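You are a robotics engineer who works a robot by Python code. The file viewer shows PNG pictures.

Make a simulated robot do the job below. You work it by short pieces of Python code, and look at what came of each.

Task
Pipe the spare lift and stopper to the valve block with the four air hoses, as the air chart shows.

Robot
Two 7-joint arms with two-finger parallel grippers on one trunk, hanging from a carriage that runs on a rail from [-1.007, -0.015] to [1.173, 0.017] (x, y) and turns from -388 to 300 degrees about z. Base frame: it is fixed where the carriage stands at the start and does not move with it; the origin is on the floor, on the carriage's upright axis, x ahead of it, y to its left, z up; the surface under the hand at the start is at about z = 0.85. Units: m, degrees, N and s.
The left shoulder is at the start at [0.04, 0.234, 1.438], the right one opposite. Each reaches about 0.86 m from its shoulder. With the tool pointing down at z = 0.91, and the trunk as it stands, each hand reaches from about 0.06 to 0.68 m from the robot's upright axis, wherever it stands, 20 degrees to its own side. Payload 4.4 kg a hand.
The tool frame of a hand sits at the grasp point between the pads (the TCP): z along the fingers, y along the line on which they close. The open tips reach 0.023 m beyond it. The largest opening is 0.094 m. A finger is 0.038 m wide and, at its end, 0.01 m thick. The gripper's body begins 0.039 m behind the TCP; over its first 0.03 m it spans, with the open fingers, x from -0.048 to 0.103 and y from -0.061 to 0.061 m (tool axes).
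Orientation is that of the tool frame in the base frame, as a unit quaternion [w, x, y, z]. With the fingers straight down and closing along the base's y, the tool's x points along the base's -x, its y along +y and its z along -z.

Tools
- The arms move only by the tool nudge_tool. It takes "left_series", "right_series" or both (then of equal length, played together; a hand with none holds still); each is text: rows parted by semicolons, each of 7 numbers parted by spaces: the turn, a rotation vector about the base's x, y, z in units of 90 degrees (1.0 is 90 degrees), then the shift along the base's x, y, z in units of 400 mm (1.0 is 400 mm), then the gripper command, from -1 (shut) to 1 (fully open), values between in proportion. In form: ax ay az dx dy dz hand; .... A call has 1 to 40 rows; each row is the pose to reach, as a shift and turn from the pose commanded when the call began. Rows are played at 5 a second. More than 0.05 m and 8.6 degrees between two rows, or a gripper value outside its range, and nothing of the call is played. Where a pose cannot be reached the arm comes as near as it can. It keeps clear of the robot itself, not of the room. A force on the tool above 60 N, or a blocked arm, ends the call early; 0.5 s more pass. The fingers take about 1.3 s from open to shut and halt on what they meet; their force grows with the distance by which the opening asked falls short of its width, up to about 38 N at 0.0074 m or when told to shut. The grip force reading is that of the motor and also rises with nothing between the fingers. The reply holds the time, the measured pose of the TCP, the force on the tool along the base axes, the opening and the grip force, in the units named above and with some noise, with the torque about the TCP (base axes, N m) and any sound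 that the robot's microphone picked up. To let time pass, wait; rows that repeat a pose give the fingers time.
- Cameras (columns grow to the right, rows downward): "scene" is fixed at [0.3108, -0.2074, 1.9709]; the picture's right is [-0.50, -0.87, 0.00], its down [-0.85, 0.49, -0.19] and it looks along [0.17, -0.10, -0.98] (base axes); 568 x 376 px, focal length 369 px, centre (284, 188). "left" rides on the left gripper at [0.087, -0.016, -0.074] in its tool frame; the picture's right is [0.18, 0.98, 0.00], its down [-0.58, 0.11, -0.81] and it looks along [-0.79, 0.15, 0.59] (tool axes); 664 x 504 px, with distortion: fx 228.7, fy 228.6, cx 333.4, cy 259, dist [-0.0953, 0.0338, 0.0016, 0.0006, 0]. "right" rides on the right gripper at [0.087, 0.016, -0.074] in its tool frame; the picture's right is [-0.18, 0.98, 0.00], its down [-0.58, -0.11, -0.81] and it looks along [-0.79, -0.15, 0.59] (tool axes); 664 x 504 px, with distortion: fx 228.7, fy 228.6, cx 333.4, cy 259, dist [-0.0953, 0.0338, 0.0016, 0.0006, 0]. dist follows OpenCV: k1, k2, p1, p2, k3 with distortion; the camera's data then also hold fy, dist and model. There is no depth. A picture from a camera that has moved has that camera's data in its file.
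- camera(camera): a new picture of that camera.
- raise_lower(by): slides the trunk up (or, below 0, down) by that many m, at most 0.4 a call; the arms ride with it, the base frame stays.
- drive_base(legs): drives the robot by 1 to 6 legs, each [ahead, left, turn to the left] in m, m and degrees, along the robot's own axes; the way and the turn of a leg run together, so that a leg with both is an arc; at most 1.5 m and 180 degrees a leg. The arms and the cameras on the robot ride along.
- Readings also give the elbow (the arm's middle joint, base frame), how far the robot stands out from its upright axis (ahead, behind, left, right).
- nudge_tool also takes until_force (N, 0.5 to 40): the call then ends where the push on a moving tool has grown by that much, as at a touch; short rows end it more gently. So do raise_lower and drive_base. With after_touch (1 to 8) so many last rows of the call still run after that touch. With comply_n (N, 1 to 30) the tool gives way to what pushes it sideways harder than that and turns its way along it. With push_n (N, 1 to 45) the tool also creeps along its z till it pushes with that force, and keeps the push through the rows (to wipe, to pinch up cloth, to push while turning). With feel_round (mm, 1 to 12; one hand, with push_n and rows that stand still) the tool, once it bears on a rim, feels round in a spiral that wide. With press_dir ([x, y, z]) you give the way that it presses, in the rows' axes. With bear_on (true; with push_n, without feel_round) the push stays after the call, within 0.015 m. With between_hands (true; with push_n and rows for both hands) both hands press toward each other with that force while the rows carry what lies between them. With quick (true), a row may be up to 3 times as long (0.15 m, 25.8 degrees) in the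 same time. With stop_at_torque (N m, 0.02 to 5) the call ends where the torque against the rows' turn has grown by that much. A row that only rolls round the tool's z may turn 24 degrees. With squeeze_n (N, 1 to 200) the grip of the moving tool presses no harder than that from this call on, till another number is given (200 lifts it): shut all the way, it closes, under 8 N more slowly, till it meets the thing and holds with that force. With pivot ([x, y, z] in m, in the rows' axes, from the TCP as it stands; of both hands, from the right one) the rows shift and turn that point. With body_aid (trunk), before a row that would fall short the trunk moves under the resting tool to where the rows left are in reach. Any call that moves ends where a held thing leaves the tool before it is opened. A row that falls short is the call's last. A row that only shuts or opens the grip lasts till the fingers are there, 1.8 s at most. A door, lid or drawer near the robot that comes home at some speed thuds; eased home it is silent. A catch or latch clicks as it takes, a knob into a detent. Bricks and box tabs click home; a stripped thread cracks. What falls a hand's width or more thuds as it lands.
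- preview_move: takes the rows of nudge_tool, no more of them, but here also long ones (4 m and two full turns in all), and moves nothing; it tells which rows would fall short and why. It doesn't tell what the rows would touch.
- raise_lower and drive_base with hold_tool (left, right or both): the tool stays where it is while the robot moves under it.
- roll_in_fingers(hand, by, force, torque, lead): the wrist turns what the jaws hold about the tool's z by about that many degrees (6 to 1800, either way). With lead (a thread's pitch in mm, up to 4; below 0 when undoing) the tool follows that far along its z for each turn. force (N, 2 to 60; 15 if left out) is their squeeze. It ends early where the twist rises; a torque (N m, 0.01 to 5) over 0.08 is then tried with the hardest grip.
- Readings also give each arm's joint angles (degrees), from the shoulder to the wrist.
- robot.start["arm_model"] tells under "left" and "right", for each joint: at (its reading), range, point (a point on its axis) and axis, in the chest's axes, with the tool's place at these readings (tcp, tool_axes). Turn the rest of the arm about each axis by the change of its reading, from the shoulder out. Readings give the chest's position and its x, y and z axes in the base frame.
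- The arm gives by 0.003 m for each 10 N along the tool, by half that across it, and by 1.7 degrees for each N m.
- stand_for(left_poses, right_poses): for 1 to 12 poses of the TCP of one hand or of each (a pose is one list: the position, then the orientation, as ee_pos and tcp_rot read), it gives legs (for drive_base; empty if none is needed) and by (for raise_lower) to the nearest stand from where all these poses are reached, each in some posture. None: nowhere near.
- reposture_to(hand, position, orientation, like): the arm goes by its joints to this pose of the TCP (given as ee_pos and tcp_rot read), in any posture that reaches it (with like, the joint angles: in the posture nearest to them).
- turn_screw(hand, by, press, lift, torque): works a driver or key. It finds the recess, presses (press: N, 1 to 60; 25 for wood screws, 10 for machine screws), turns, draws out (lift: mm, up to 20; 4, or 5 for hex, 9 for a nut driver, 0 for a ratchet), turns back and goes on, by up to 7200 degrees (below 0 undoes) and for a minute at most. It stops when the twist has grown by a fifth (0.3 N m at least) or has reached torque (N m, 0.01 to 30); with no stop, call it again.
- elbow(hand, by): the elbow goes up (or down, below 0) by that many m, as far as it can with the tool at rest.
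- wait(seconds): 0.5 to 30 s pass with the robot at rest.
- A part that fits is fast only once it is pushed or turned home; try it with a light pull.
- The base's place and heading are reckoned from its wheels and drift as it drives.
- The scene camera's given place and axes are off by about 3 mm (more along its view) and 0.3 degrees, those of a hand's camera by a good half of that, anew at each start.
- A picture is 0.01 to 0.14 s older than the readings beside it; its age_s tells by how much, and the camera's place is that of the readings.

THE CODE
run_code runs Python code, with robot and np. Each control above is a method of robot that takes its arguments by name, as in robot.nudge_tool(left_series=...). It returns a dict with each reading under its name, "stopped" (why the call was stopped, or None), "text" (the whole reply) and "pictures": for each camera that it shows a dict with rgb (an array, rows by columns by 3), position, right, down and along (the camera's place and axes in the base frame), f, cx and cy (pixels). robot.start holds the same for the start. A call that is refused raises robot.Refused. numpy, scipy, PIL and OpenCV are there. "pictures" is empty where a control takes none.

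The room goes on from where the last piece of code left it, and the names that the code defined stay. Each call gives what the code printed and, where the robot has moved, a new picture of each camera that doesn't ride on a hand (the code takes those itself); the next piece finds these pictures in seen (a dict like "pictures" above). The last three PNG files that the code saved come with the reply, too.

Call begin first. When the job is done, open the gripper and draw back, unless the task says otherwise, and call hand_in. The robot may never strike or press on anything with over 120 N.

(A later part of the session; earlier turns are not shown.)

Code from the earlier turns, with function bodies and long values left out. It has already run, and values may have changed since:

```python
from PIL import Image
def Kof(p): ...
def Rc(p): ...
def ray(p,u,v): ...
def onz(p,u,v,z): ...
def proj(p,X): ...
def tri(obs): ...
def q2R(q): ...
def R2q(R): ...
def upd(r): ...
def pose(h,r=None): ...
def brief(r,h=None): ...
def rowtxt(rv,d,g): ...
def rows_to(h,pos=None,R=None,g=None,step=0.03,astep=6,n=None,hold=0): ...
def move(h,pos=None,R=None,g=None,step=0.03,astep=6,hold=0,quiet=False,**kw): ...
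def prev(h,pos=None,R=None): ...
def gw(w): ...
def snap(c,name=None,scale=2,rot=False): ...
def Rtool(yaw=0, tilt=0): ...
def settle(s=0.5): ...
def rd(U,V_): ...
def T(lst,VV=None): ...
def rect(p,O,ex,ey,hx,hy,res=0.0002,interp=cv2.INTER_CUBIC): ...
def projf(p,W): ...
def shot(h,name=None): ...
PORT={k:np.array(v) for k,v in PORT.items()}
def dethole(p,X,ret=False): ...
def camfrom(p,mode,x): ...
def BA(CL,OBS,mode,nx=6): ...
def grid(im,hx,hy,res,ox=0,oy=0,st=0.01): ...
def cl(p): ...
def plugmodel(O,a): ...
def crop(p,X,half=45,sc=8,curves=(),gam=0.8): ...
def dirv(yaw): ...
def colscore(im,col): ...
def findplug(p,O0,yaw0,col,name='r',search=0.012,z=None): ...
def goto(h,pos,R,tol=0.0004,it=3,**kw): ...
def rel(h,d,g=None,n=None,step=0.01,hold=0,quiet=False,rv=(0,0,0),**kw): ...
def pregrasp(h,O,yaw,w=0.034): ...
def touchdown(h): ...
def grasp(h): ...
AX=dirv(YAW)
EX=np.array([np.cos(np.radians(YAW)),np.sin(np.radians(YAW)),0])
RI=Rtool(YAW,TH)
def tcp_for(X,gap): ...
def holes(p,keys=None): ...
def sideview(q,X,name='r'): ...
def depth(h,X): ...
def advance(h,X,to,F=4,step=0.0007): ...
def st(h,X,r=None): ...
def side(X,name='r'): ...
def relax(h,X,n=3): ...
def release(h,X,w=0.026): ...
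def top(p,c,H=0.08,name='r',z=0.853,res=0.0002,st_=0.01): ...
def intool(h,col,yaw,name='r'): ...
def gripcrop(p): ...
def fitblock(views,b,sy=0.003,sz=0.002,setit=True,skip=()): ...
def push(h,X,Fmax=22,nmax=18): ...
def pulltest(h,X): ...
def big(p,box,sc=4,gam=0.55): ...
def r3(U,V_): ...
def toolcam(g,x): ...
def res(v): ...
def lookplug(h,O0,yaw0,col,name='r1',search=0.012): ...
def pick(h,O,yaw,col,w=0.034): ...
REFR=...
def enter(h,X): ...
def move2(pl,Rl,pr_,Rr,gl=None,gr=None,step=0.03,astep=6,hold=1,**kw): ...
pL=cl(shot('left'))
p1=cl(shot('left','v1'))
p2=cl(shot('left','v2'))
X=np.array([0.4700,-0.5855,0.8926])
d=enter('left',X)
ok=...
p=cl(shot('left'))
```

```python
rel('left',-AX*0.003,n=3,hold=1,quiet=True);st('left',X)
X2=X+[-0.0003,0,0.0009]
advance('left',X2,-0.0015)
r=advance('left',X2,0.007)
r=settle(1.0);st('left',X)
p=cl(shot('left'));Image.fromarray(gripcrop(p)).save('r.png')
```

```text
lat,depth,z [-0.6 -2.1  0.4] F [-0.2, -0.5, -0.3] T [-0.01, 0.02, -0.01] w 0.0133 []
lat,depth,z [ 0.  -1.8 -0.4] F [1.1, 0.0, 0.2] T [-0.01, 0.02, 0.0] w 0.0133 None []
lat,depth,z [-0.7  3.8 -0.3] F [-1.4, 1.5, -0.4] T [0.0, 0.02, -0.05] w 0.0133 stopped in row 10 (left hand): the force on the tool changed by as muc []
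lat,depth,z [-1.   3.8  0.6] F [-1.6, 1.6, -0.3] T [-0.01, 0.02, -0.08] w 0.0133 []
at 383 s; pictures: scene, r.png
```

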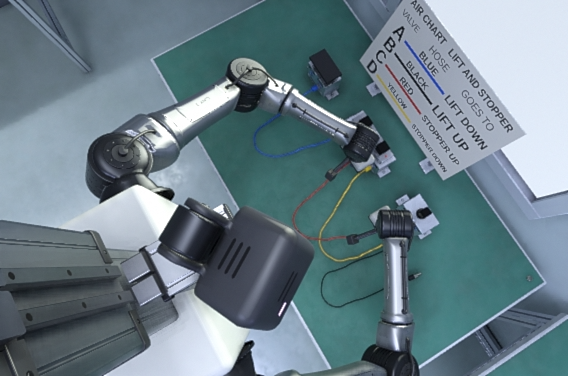

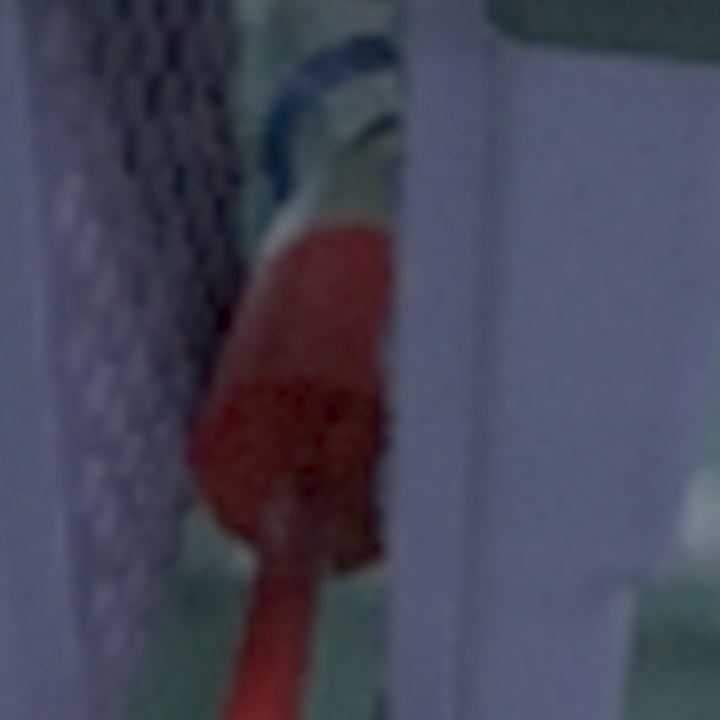

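```python
ok=push('left',X)
if ok: ok=pulltest('left',X)
if ok:
    relax('left',X);release('left',X,0.024)
    p=cl(shot('left','left'))
    move('left',[0.53,-0.47,1.02],Rtool(0,0),quiet=True)
    TIPD=0.0458;HZ=0.0165
    goto('right',[0.212,-0.52,0.937],RI,step=0.012,it=1)
    p1=cl(shot('right','v1'));holes(p1,['SU'])
    goto('right',[0.228,-0.525,0.93],RI,step=0.012,it=1)
    p2=cl(shot('right','v2'));holes(p2,['SU'])
```

```text
lat,depth,z [-1.   3.9  0.6] F [-2.3, 3.7, 0.8] T [0.01, 0.01, -0.09] w 0.0133 []
lat,depth,z [-0.3  6.4  1. ] F [-2.0, 2.9, -0.4] T [0.11, 0.05, -0.08] w 0.0133 []
lat,depth,z [-1.   7.4  0.7] F [-0.5, 4.7, 0.8] T [0.0, 0.03, -0.01] w 0.0133 []
lat,depth,z [-1.1  8.8 -0.1] F [-0.7, 7.3, 3.0] T [0.03, 0.03, -0.04] w 0.0133 []
lat,depth,z [-1.3  9.3  0.1] F [-0.3, 8.3, 2.2] T [0.07, 0.01, 0.04] w 0.0133 []
lat,depth,z [-0.7  8.4  1. ] F [0.7, 11.2, 2.6] T [0.11, -0.05, 0.01] w 0.0133 []
lat,depth,z [ 0.2 12.4  0.4] F [-0.1, 9.3, 1.4] T [0.09, -0.03, -0.03] w 0.0133 ['heard: snap']
lat,depth,z [-1.1 12.9  1.3] F [0.1, 8.6, 2.3] T [0.11, 0.03, -0.01] w 0.0133 []
lat,depth,z [-1.2 13.2  1.4] F [-0.4, 11.2, 1.5] T [0.08, -0.01, -0.01] w 0.0133 []
lat,depth,z [-1.2 13.2  1.4] F [0.0, 14.7, 5.2] T [0.1, -0.01, 0.04] w 0.0133 []
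lat,depth,z [-1.2 13.1  1.1] F [-0.6, 1.8, -1.8] T [0.1, 0.01, -0.04] w 0.0133 []
lat,depth,z [-1.2 13.1  1.1] F [-1.3, -1.0, -3.3] T [0.12, 0.01, -0.04] w 0.0133 []
lat,depth,z [-1.1 13.   1. ] F [-1.5, -1.1, -1.7] T [0.03, 0.04, -0.02] w 0.0133 []
lat,depth,z [-1.1 12.9  0.9] F [-1.6, -6.1, -2.8] T [-0.02, 0.01, -0.04] w 0.0133 []
holds True
lat,depth,z [-1.2 12.9  0.9] F [0.0, 1.4, 2.7] T [-0.04, 0.01, 0.01] w 0.0133 []
lat,depth,z [-1.2 13.   0.9] F [-0.1, 0.8, -0.4] T [-0.03, 0.0, -0.02] w 0.0133 []
lat,depth,z [-0.3 13.6  0.1] F [-0.6, -0.7, 0.5] T [-0.01, -0.02, -0.02] w 0.0245 []
lat,depth,z [-1.8 -5.9 38.2] F [-0.6, -0.1, 0.4] T [-0.01, -0.01, -0.01] w 0.0245 []
   SU at [ 0.2555 -0.5886  0.8935] off [-0.9  0.   0.2] dia 6.9
   SU at [ 0.256  -0.5886  0.8926] off [-0.4  0.  -0.7] dia 5.9
at 404 s; pictures: scene, left.png, v1.png, v2.png
```

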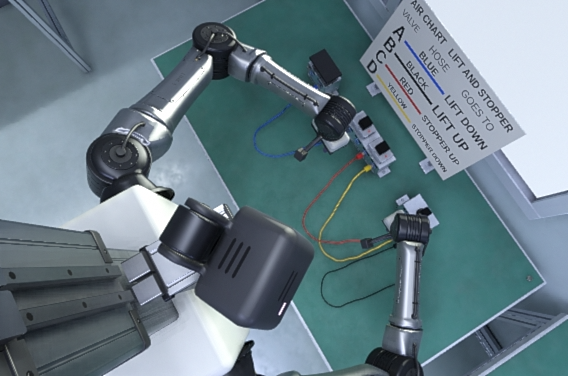

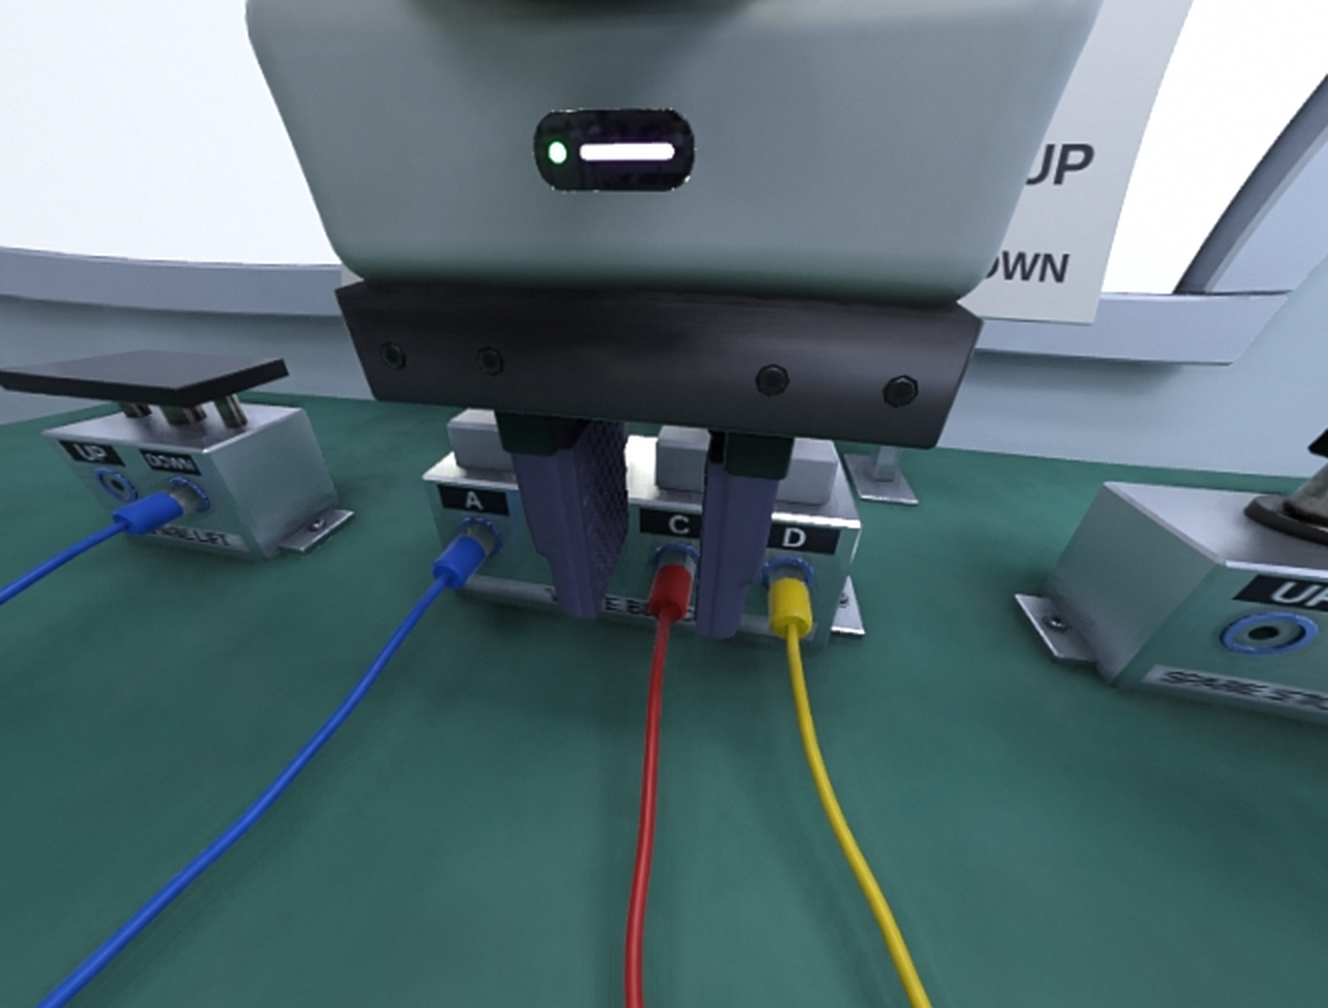

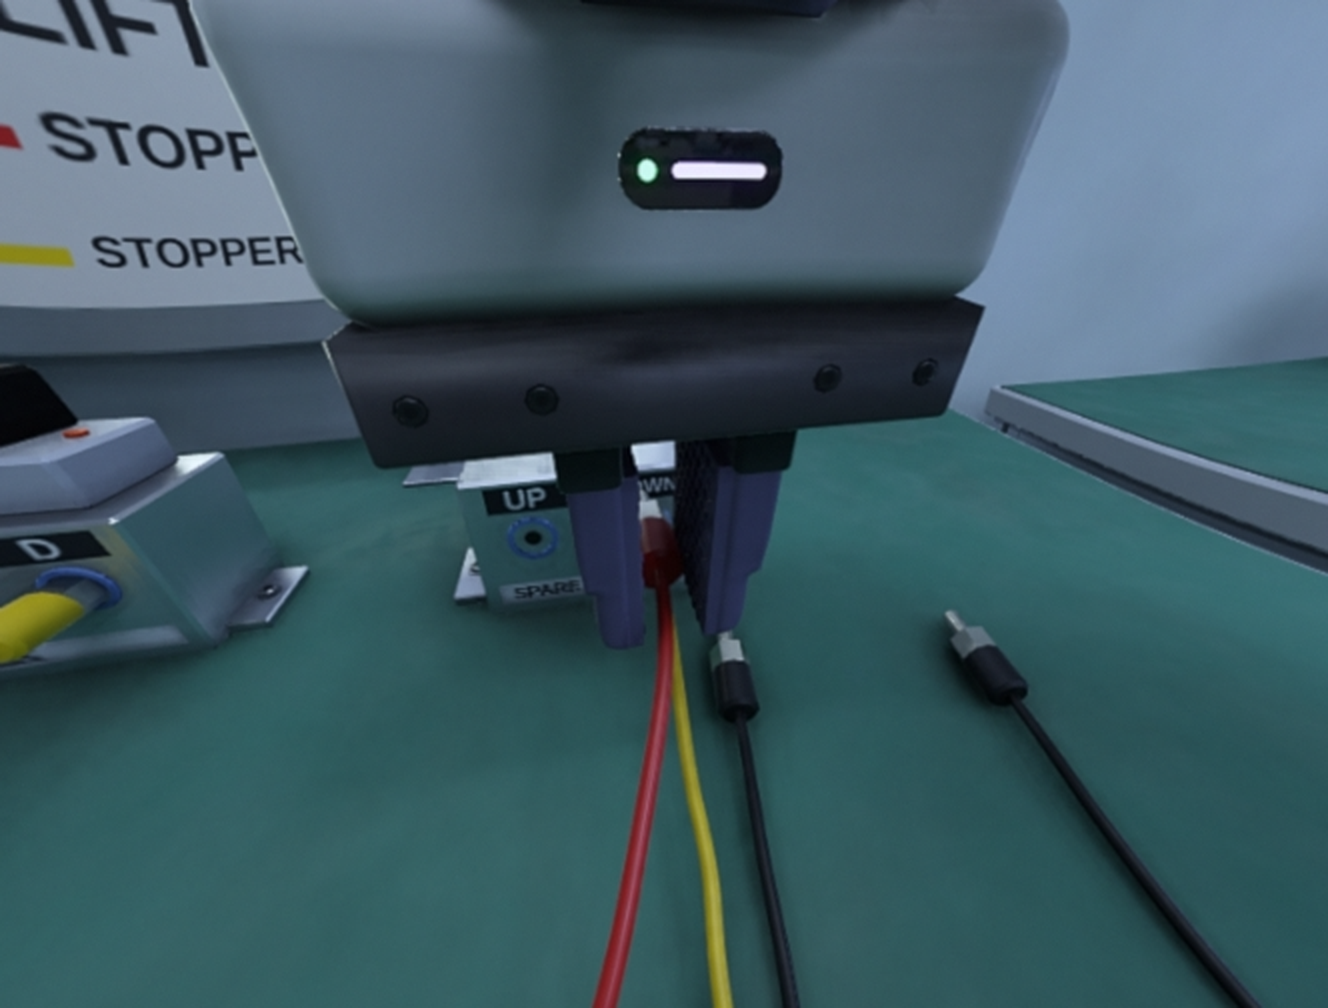

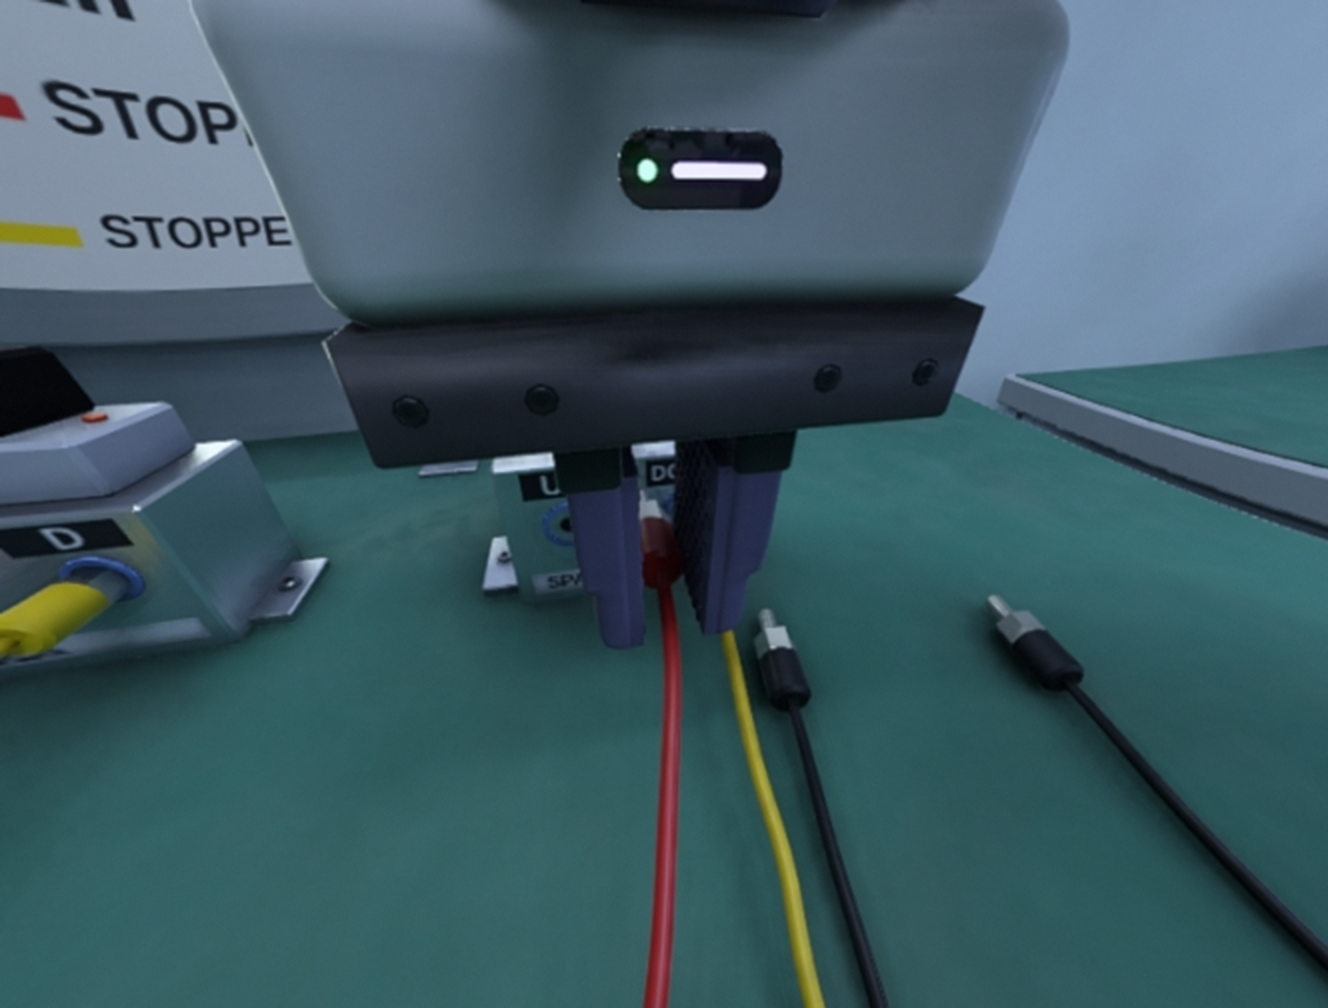

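```python
X=np.array([0.2560,-0.5888,0.8935])
move('right',[0.256,-0.525,0.928],RI,step=0.01,quiet=True)
goto('right',tcp_for(X,0.007),RI,step=0.008)
d=enter('right',X);ok=False
if d>2.8:
    ok=push('right',X)
    if ok: ok=pulltest('right',X)
if ok:
    relax('right',X);release('right',X,0.024)
p=cl(shot('right','right'));Image.fromarray(gripcrop(p)).save('r.png')
```

```text
lat,depth,z [-0.8 -2.9  0.4] F [0.1, -0.2, 0.0] T [0.0, -0.04, 0.02] w 0.014 None []
lat,depth,z [-0.2 -3.2  0.3] F [0.8, -0.1, 0.8] T [0.0, -0.01, 0.01] w 0.014 None []
lat,depth,z [-1.4  1.7 -0.2] F [0.4, -0.1, -2.7] T [0.11, 0.0, 0.01] w 0.014 stopped in row 10 (right hand): the force on the tool changed by as mu []
lat,depth,z [-1.4  1.7 -0.2] F [0.4, -0.8, -2.5] T [0.08, 0.04, 0.02] w 0.014 []
at 414 s; pictures: scene, right.png, r.png
```

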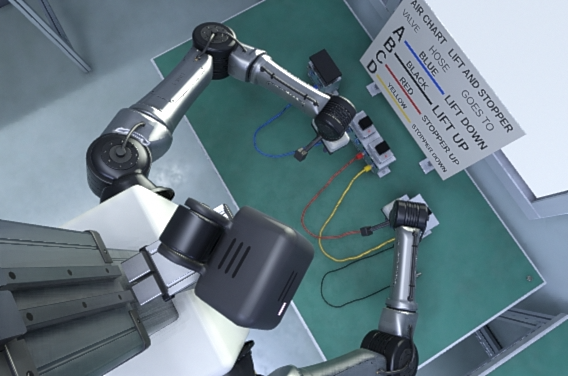

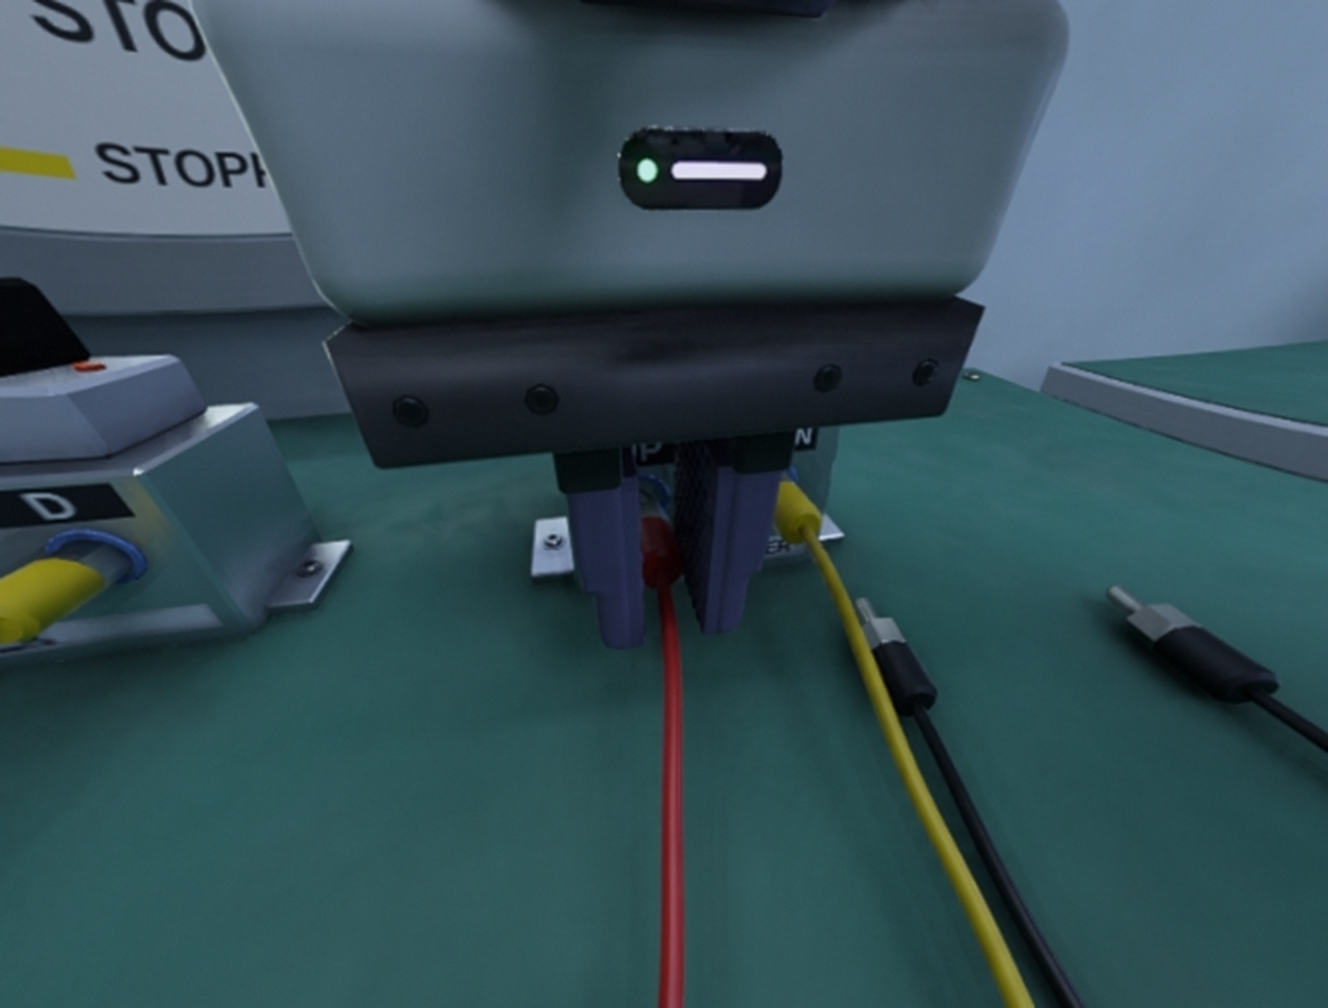

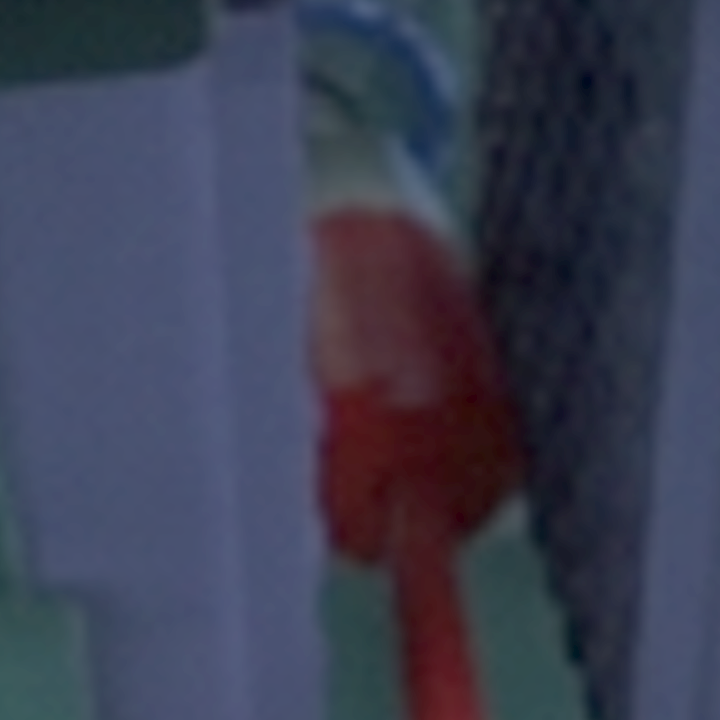

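```python
rel('right',[0,0,-0.0007],hold=2,quiet=True);st('right',X)
r=rel('right',AX*0.006,step=0.0006,until_force=4,quiet=True);st('right',X)
r=settle();st('right',X);ok=False
if depth('right',X)[1]>2.8:
    ok=push('right',X)
    if ok: ok=pulltest('right',X)
if ok:
    relax('right',X);release('right',X,0.024)
p=cl(shot('right','right'))
```

```text
lat,depth,z [-1.2  1.8 -0.4] F [-2.2, 0.8, -0.5] T [0.03, 0.03, -0.08] w 0.014 []
lat,depth,z [-0.9  4.  -1.2] F [-1.4, 1.6, 0.4] T [-0.01, 0.05, -0.09] w 0.014 ["stopped in row 8 (right hand): the force on the tool changed by as much as was asked; the commanded pose now lies on the row's line, as far along as the tool got"]
lat,depth,z [-0.9  4.  -1.2] F [-1.5, 0.7, 0.5] T [0.01, 0.03, -0.09] w 0.014 []
lat,depth,z [-0.4  6.3 -1.1] F [-1.9, 3.4, 0.5] T [0.03, 0.02, -0.06] w 0.014 []
lat,depth,z [-0.3  8.2 -1.3] F [-2.2, 4.2, 1.2] T [0.07, 0.02, -0.12] w 0.014 []
lat,depth,z [-0.4  8.6 -1.3] F [-3.1, 5.5, 1.1] T [0.03, 0.03, -0.11] w 0.014 []
lat,depth,z [-0.5 10.  -1.4] F [-2.2, 8.3, 2.4] T [0.03, 0.05, -0.07] w 0.014 []
lat,depth,z [-0.1  9.  -1.1] F [-3.7, 10.5, 2.6] T [0.07, 0.04, -0.1] w 0.014 []
lat,depth,z [-0.1  9.5 -1. ] F [-2.7, 12.5, 2.4] T [0.13, 0.06, -0.1] w 0.014 []
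lat,depth,z [-1.1 12.  -0.4] F [-1.3, 9.3, -0.1] T [0.14, 0.01, -0.04] w 0.014 ['heard: snap']
lat,depth,z [-0.5 14.1 -1.4] F [-1.5, 10.9, 2.1] T [0.08, -0.01, -0.03] w 0.014 []
lat,depth,z [-0.5 14.1 -1.3] F [-1.6, 15.2, 2.8] T [0.07, 0.04, -0.08] w 0.014 []
lat,depth,z [-0.5 14.  -1.6] F [1.7, -2.2, -1.8] T [0.04, 0.0, 0.02] w 0.014 []
lat,depth,z [-0.5 13.9 -1.6] F [1.9, -2.8, -1.2] T [0.03, -0.04, 0.06] w 0.014 []
lat,depth,z [-0.6 13.9 -1.7] F [2.5, -6.0, -2.0] T [-0.02, -0.01, 0.06] w 0.014 []
holds True
lat,depth,z [-0.5 13.9 -1.6] F [-0.6, 0.0, -0.3] T [-0.03, 0.01, 0.02] w 0.014 []
lat,depth,z [-0.4 13.9 -1.6] F [0.2, -0.6, 0.3] T [-0.02, 0.01, 0.04] w 0.0235 []
lat,depth,z [-1.4 -4.4 36.7] F [0.6, -0.5, -0.2] T [0.0, 0.02, 0.0] w 0.0235 []
at 431 s; pictures: scene, right.png
```

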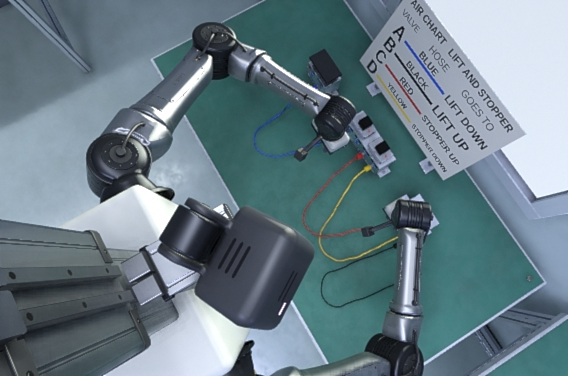

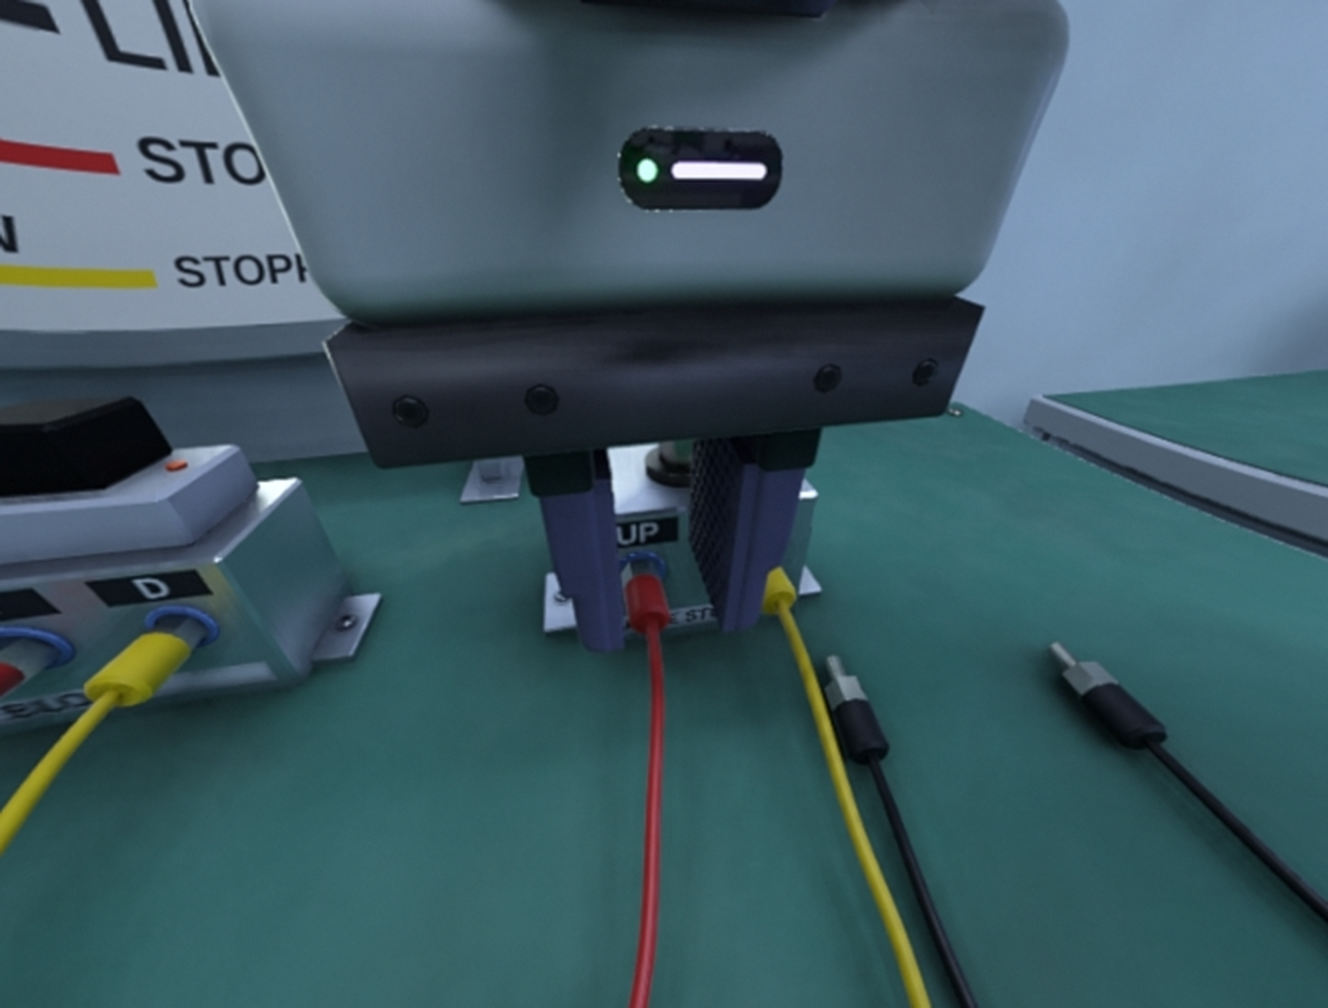

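```python
move('right',[0.25,-0.50,1.02],Rtool(0,0),g=gw(0.06),quiet=True)
move2([0.48,-0.49,1.02],Rtool(0,0),[0.26,-0.49,1.02],Rtool(0,0),gl=gw(0.06))
r=upd(robot.drive_base(legs=[[0,-0.21,0]]));brief(r);print(r['robot x, y, heading'],r['right_elbow'])
pr=cl(shot('right','v1'))
O2,y2=findplug(pr,[0.086,-0.50],-5,'black','r2')
O1,y1=findplug(pr,[0.185,-0.51],-5,'black','r1')
```

```text
left t 433.5 pos [0.4806, -0.4889, 1.0197] q [0.0, 0.708, 0.706, 0.0] F [0.8, -0.5, -0.7] T [0.04, 0.01, -0.01] w 0.0604 gf 0.1
right t 433.5 pos [0.2583, -0.4917, 1.0205] q [-0.001, 0.708, 0.707, 0.0] F [0.6, -0.2, -0.1] T [0.03, 0.0, -0.03] w 0.0597 gf 0.0
left joints allow a turn about the tool's z of: [240.0, -110.0] | right joints allow a turn about the tool's z of: [120.0, -240.0]
left t 435.4 pos [0.2703, -0.4917, 1.02] q [-0.001, 0.708, 0.706, -0.001] F [0.8, 0.0, 0.2] T [0.03, 0.02, 0.01] w 0.0604 gf 0.0
right t 435.4 pos [0.0491, -0.4935, 1.0209] q [-0.001, 0.708, 0.707, 0.0] F [-0.6, -0.3, 0.2] T [-0.01, -0.02, 0.0] w 0.0597 gf 0.1
[0.1625, 0.0002, -89.7] [-0.2284, -0.326, 1.1353]
black rear [ 0.093  -0.5057  0.8573] yaw -42.6 score -1003
black rear [ 0.1916 -0.5223  0.8573] yaw -42.2 score -1032
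at 436 s; pictures: scene, v1.png, r2.png, r1.png
```

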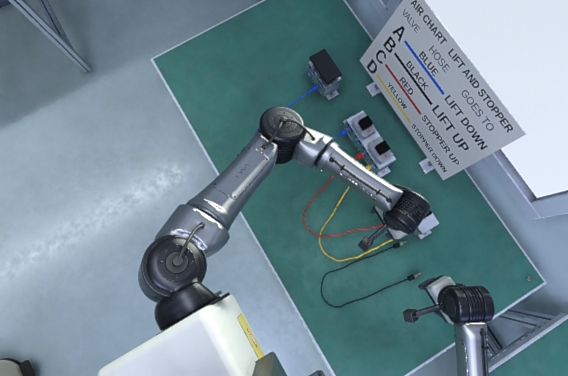

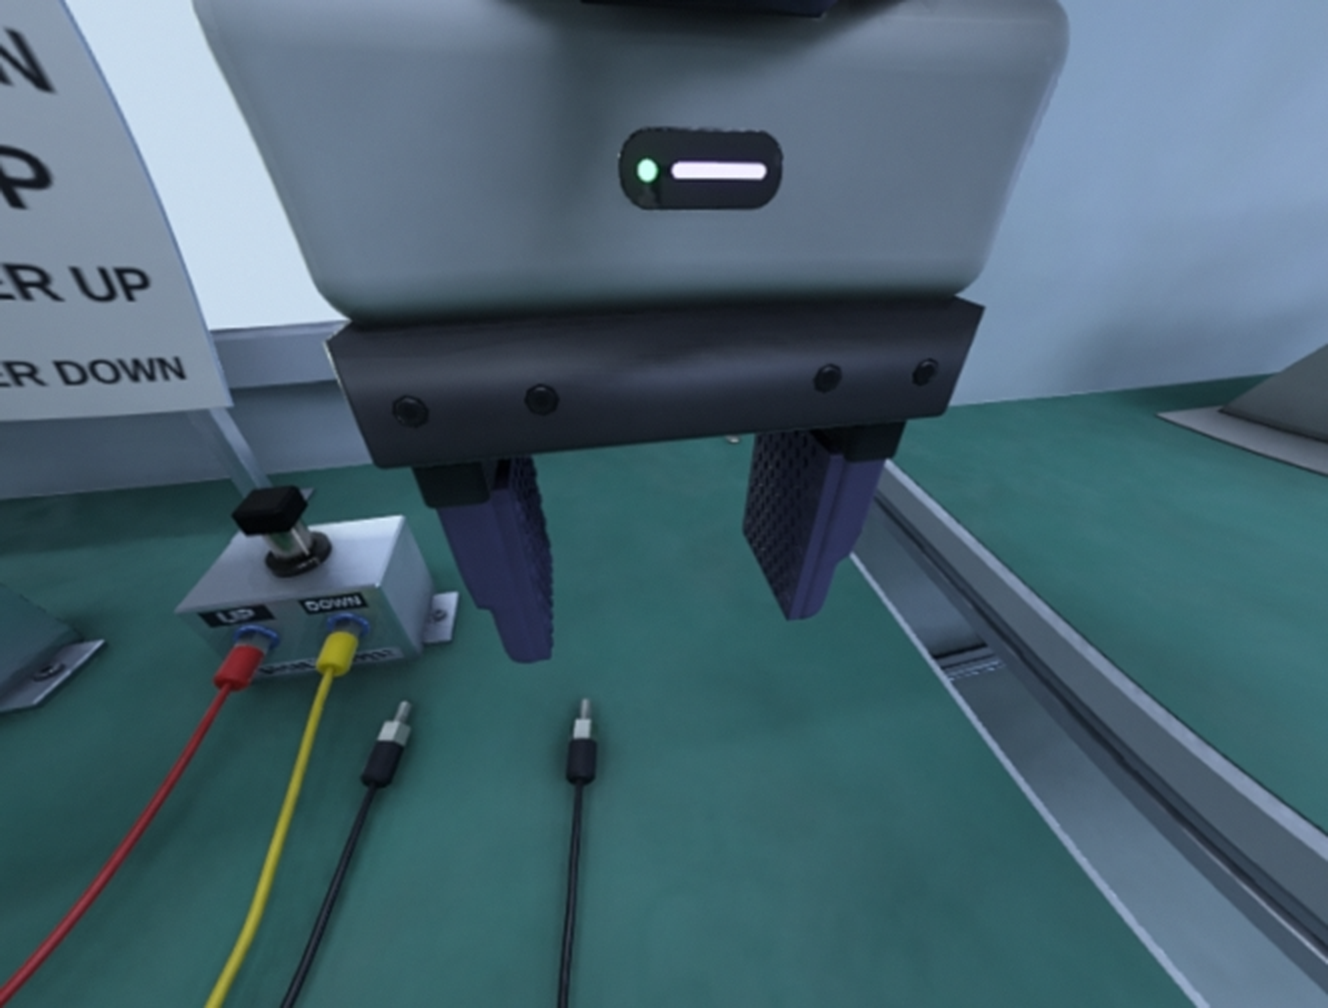

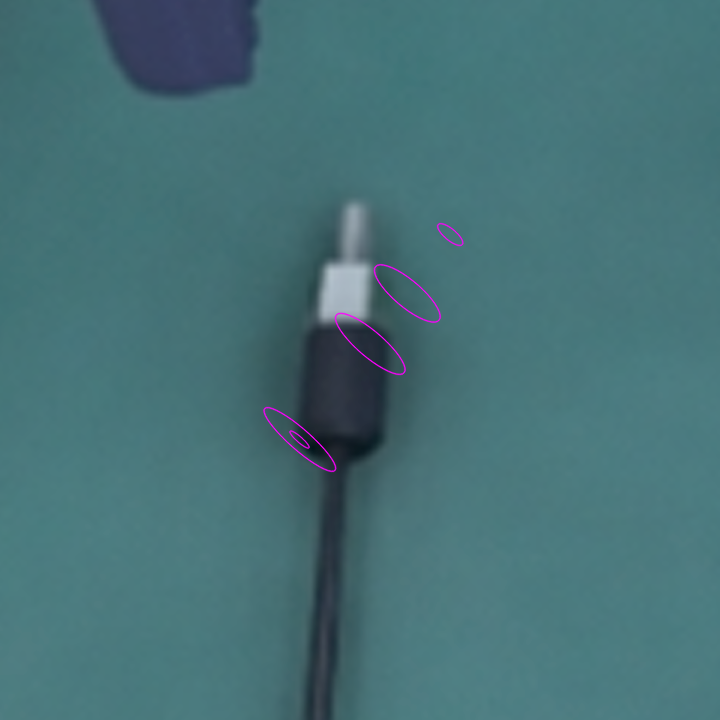

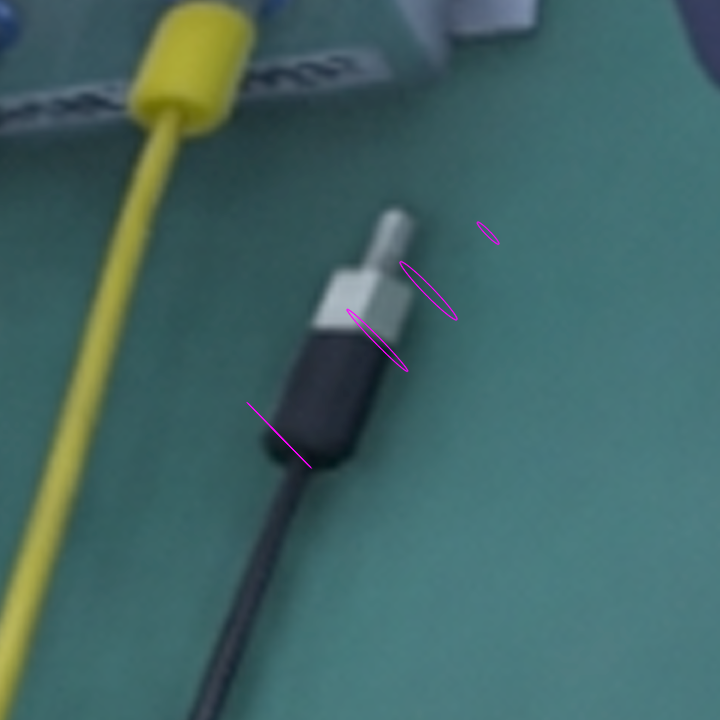

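```python
_cs=colscore
def colscore(im,col):
    if col!='black': return _cs(im,col)
    im=im.astype(np.float32);G_=im[...,1];R_=im[...,0]
    d=G_-R_;m=np.percentile(d,70)
    return np.clip((0.6*m-d)/(0.35*m),0,1)*np.clip((np.percentile(G_,70)*1.0-G_)/15,0,1)
O2,y2=findplug(pr,[0.086,-0.50],-5,'black',None)
O1,y1=findplug(pr,[0.185,-0.51],-5,'black','r2')
move('left',[0.32,-0.48,1.02],Rtool(0,0),quiet=True)
O2,y2=lookplug('right',O2,y2,'black',search=0.006)
```

```text
black rear [ 0.0868 -0.5024  0.8573] yaw -7.2 score 2319
black rear [ 0.1859 -0.5172  0.8573] yaw -6.7 score 2626
black rear [ 0.0882 -0.502   0.8573] yaw -6.6 score 2592
at 439 s; pictures: scene, r2.png, right.png, r1.png
```

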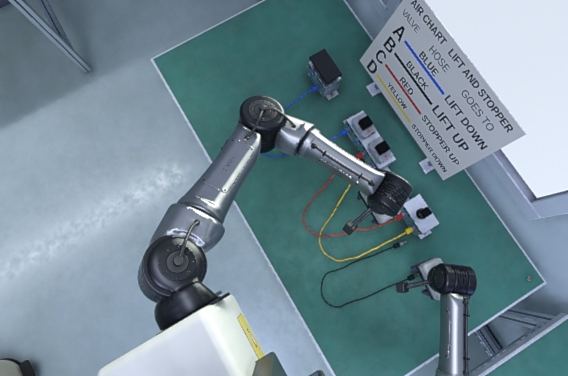

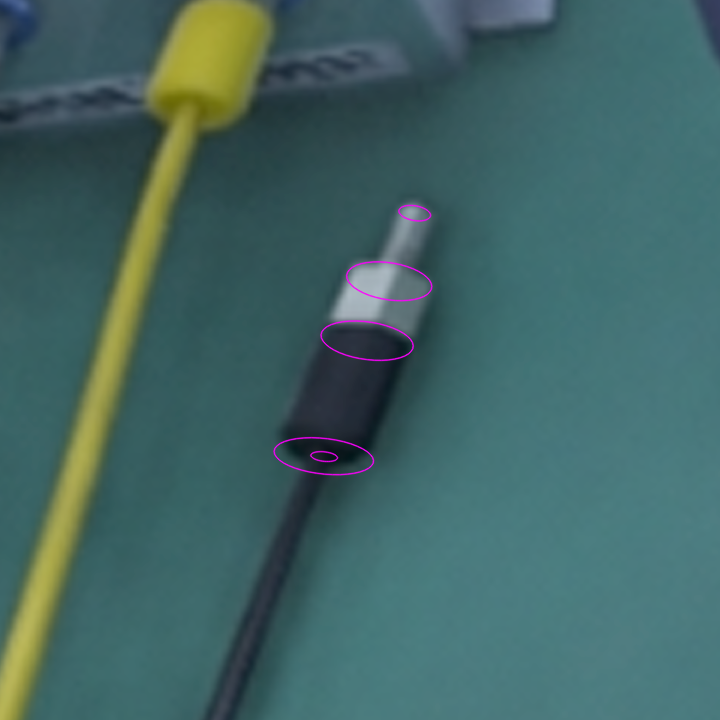

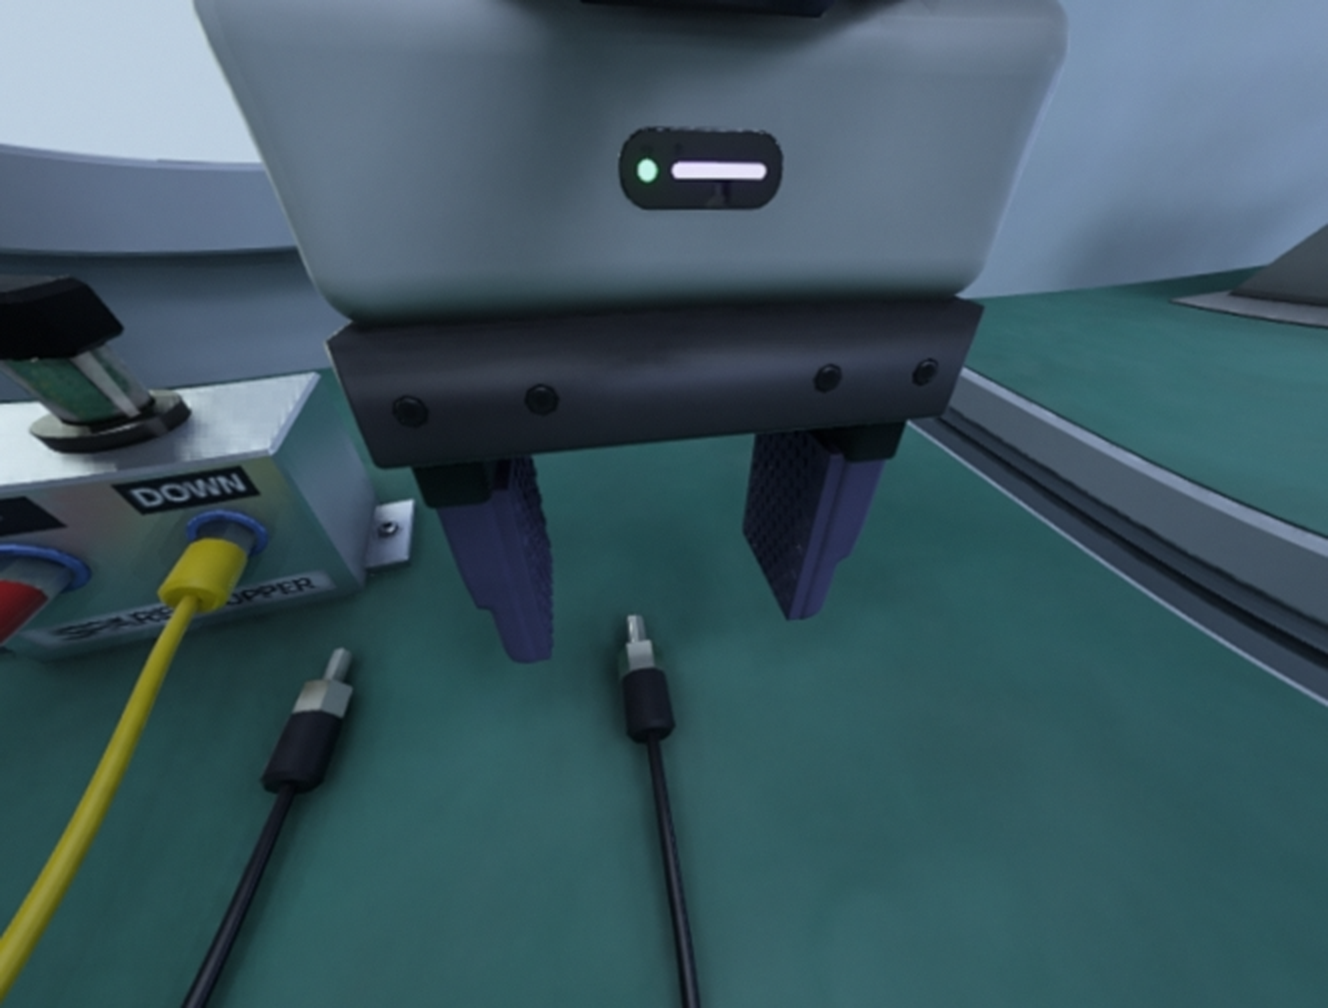

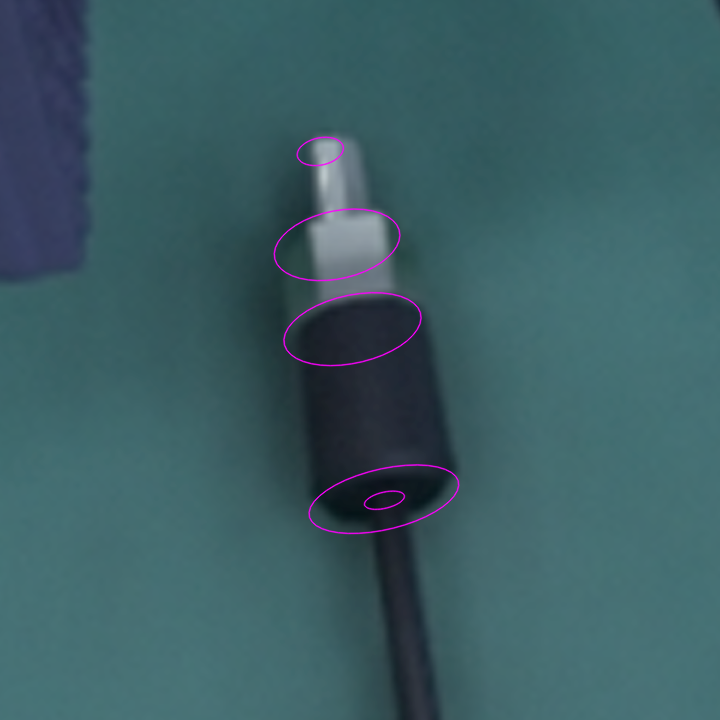

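```python
SB=-0.0062
aR=pick('right',O2,-7.5,'black')
move('right',[-0.01,-0.47,0.925],RI,step=0.012,quiet=True)
pR=cl(shot('right'))
Image.fromarray(np.hstack([gripcrop(REFR),gripcrop(pR)])).save('r.png')
move('left',[0.20,-0.52,0.99],Rtool(-5,0),quiet=True)
move('left',[0.195,-0.522,0.935],Rtool(-5,-2),quiet=True,hold=1)
p=cl(shot('left','left'))
O1,y1=findplug(p,O1,y1,'black','r2',search=0.015)
```

```text
right t 441.4 pos [0.0896, -0.4967, 0.8812] q [0.033, 0.752, 0.658, -0.041] F [0.1, -0.1, 0.6] T [0.03, 0.03, 0.0] w 0.0339 gf 0.1
right joints allow a turn about the tool's z of: [150.0, -260.0]
touch True [0.0894, -0.4969, 0.8748] [0.2, 0.7, 0.6]
[0.0894, -0.4969, 0.8748] [-0.2, 0.1, 1.8]
black rear [ 0.0815 -0.4967  0.8573] yaw 19.3 score 4014
rear ahead of tcp 0.8 lat -7.9 dz -17.5
right t 447.0 pos [0.0893, -0.497, 0.8748] q [0.034, 0.752, 0.658, -0.04] F [-0.1, 0.1, -0.3] T [0.01, -0.01, 0.0] w 0.0131 gf 37.9
right joints allow a turn about the tool's z of: [150.0, -260.0]
right t 447.5 pos [0.0893, -0.497, 0.8748] q [0.034, 0.752, 0.658, -0.04] F [-0.6, 0.1, 0.8] T [0.02, -0.02, 0.01] w 0.0131 gf 38.3
black rear [ 0.1867 -0.516   0.8573] yaw -7.3 score 2733
at 455 s; pictures: scene, r.png, left.png, r2.png
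```

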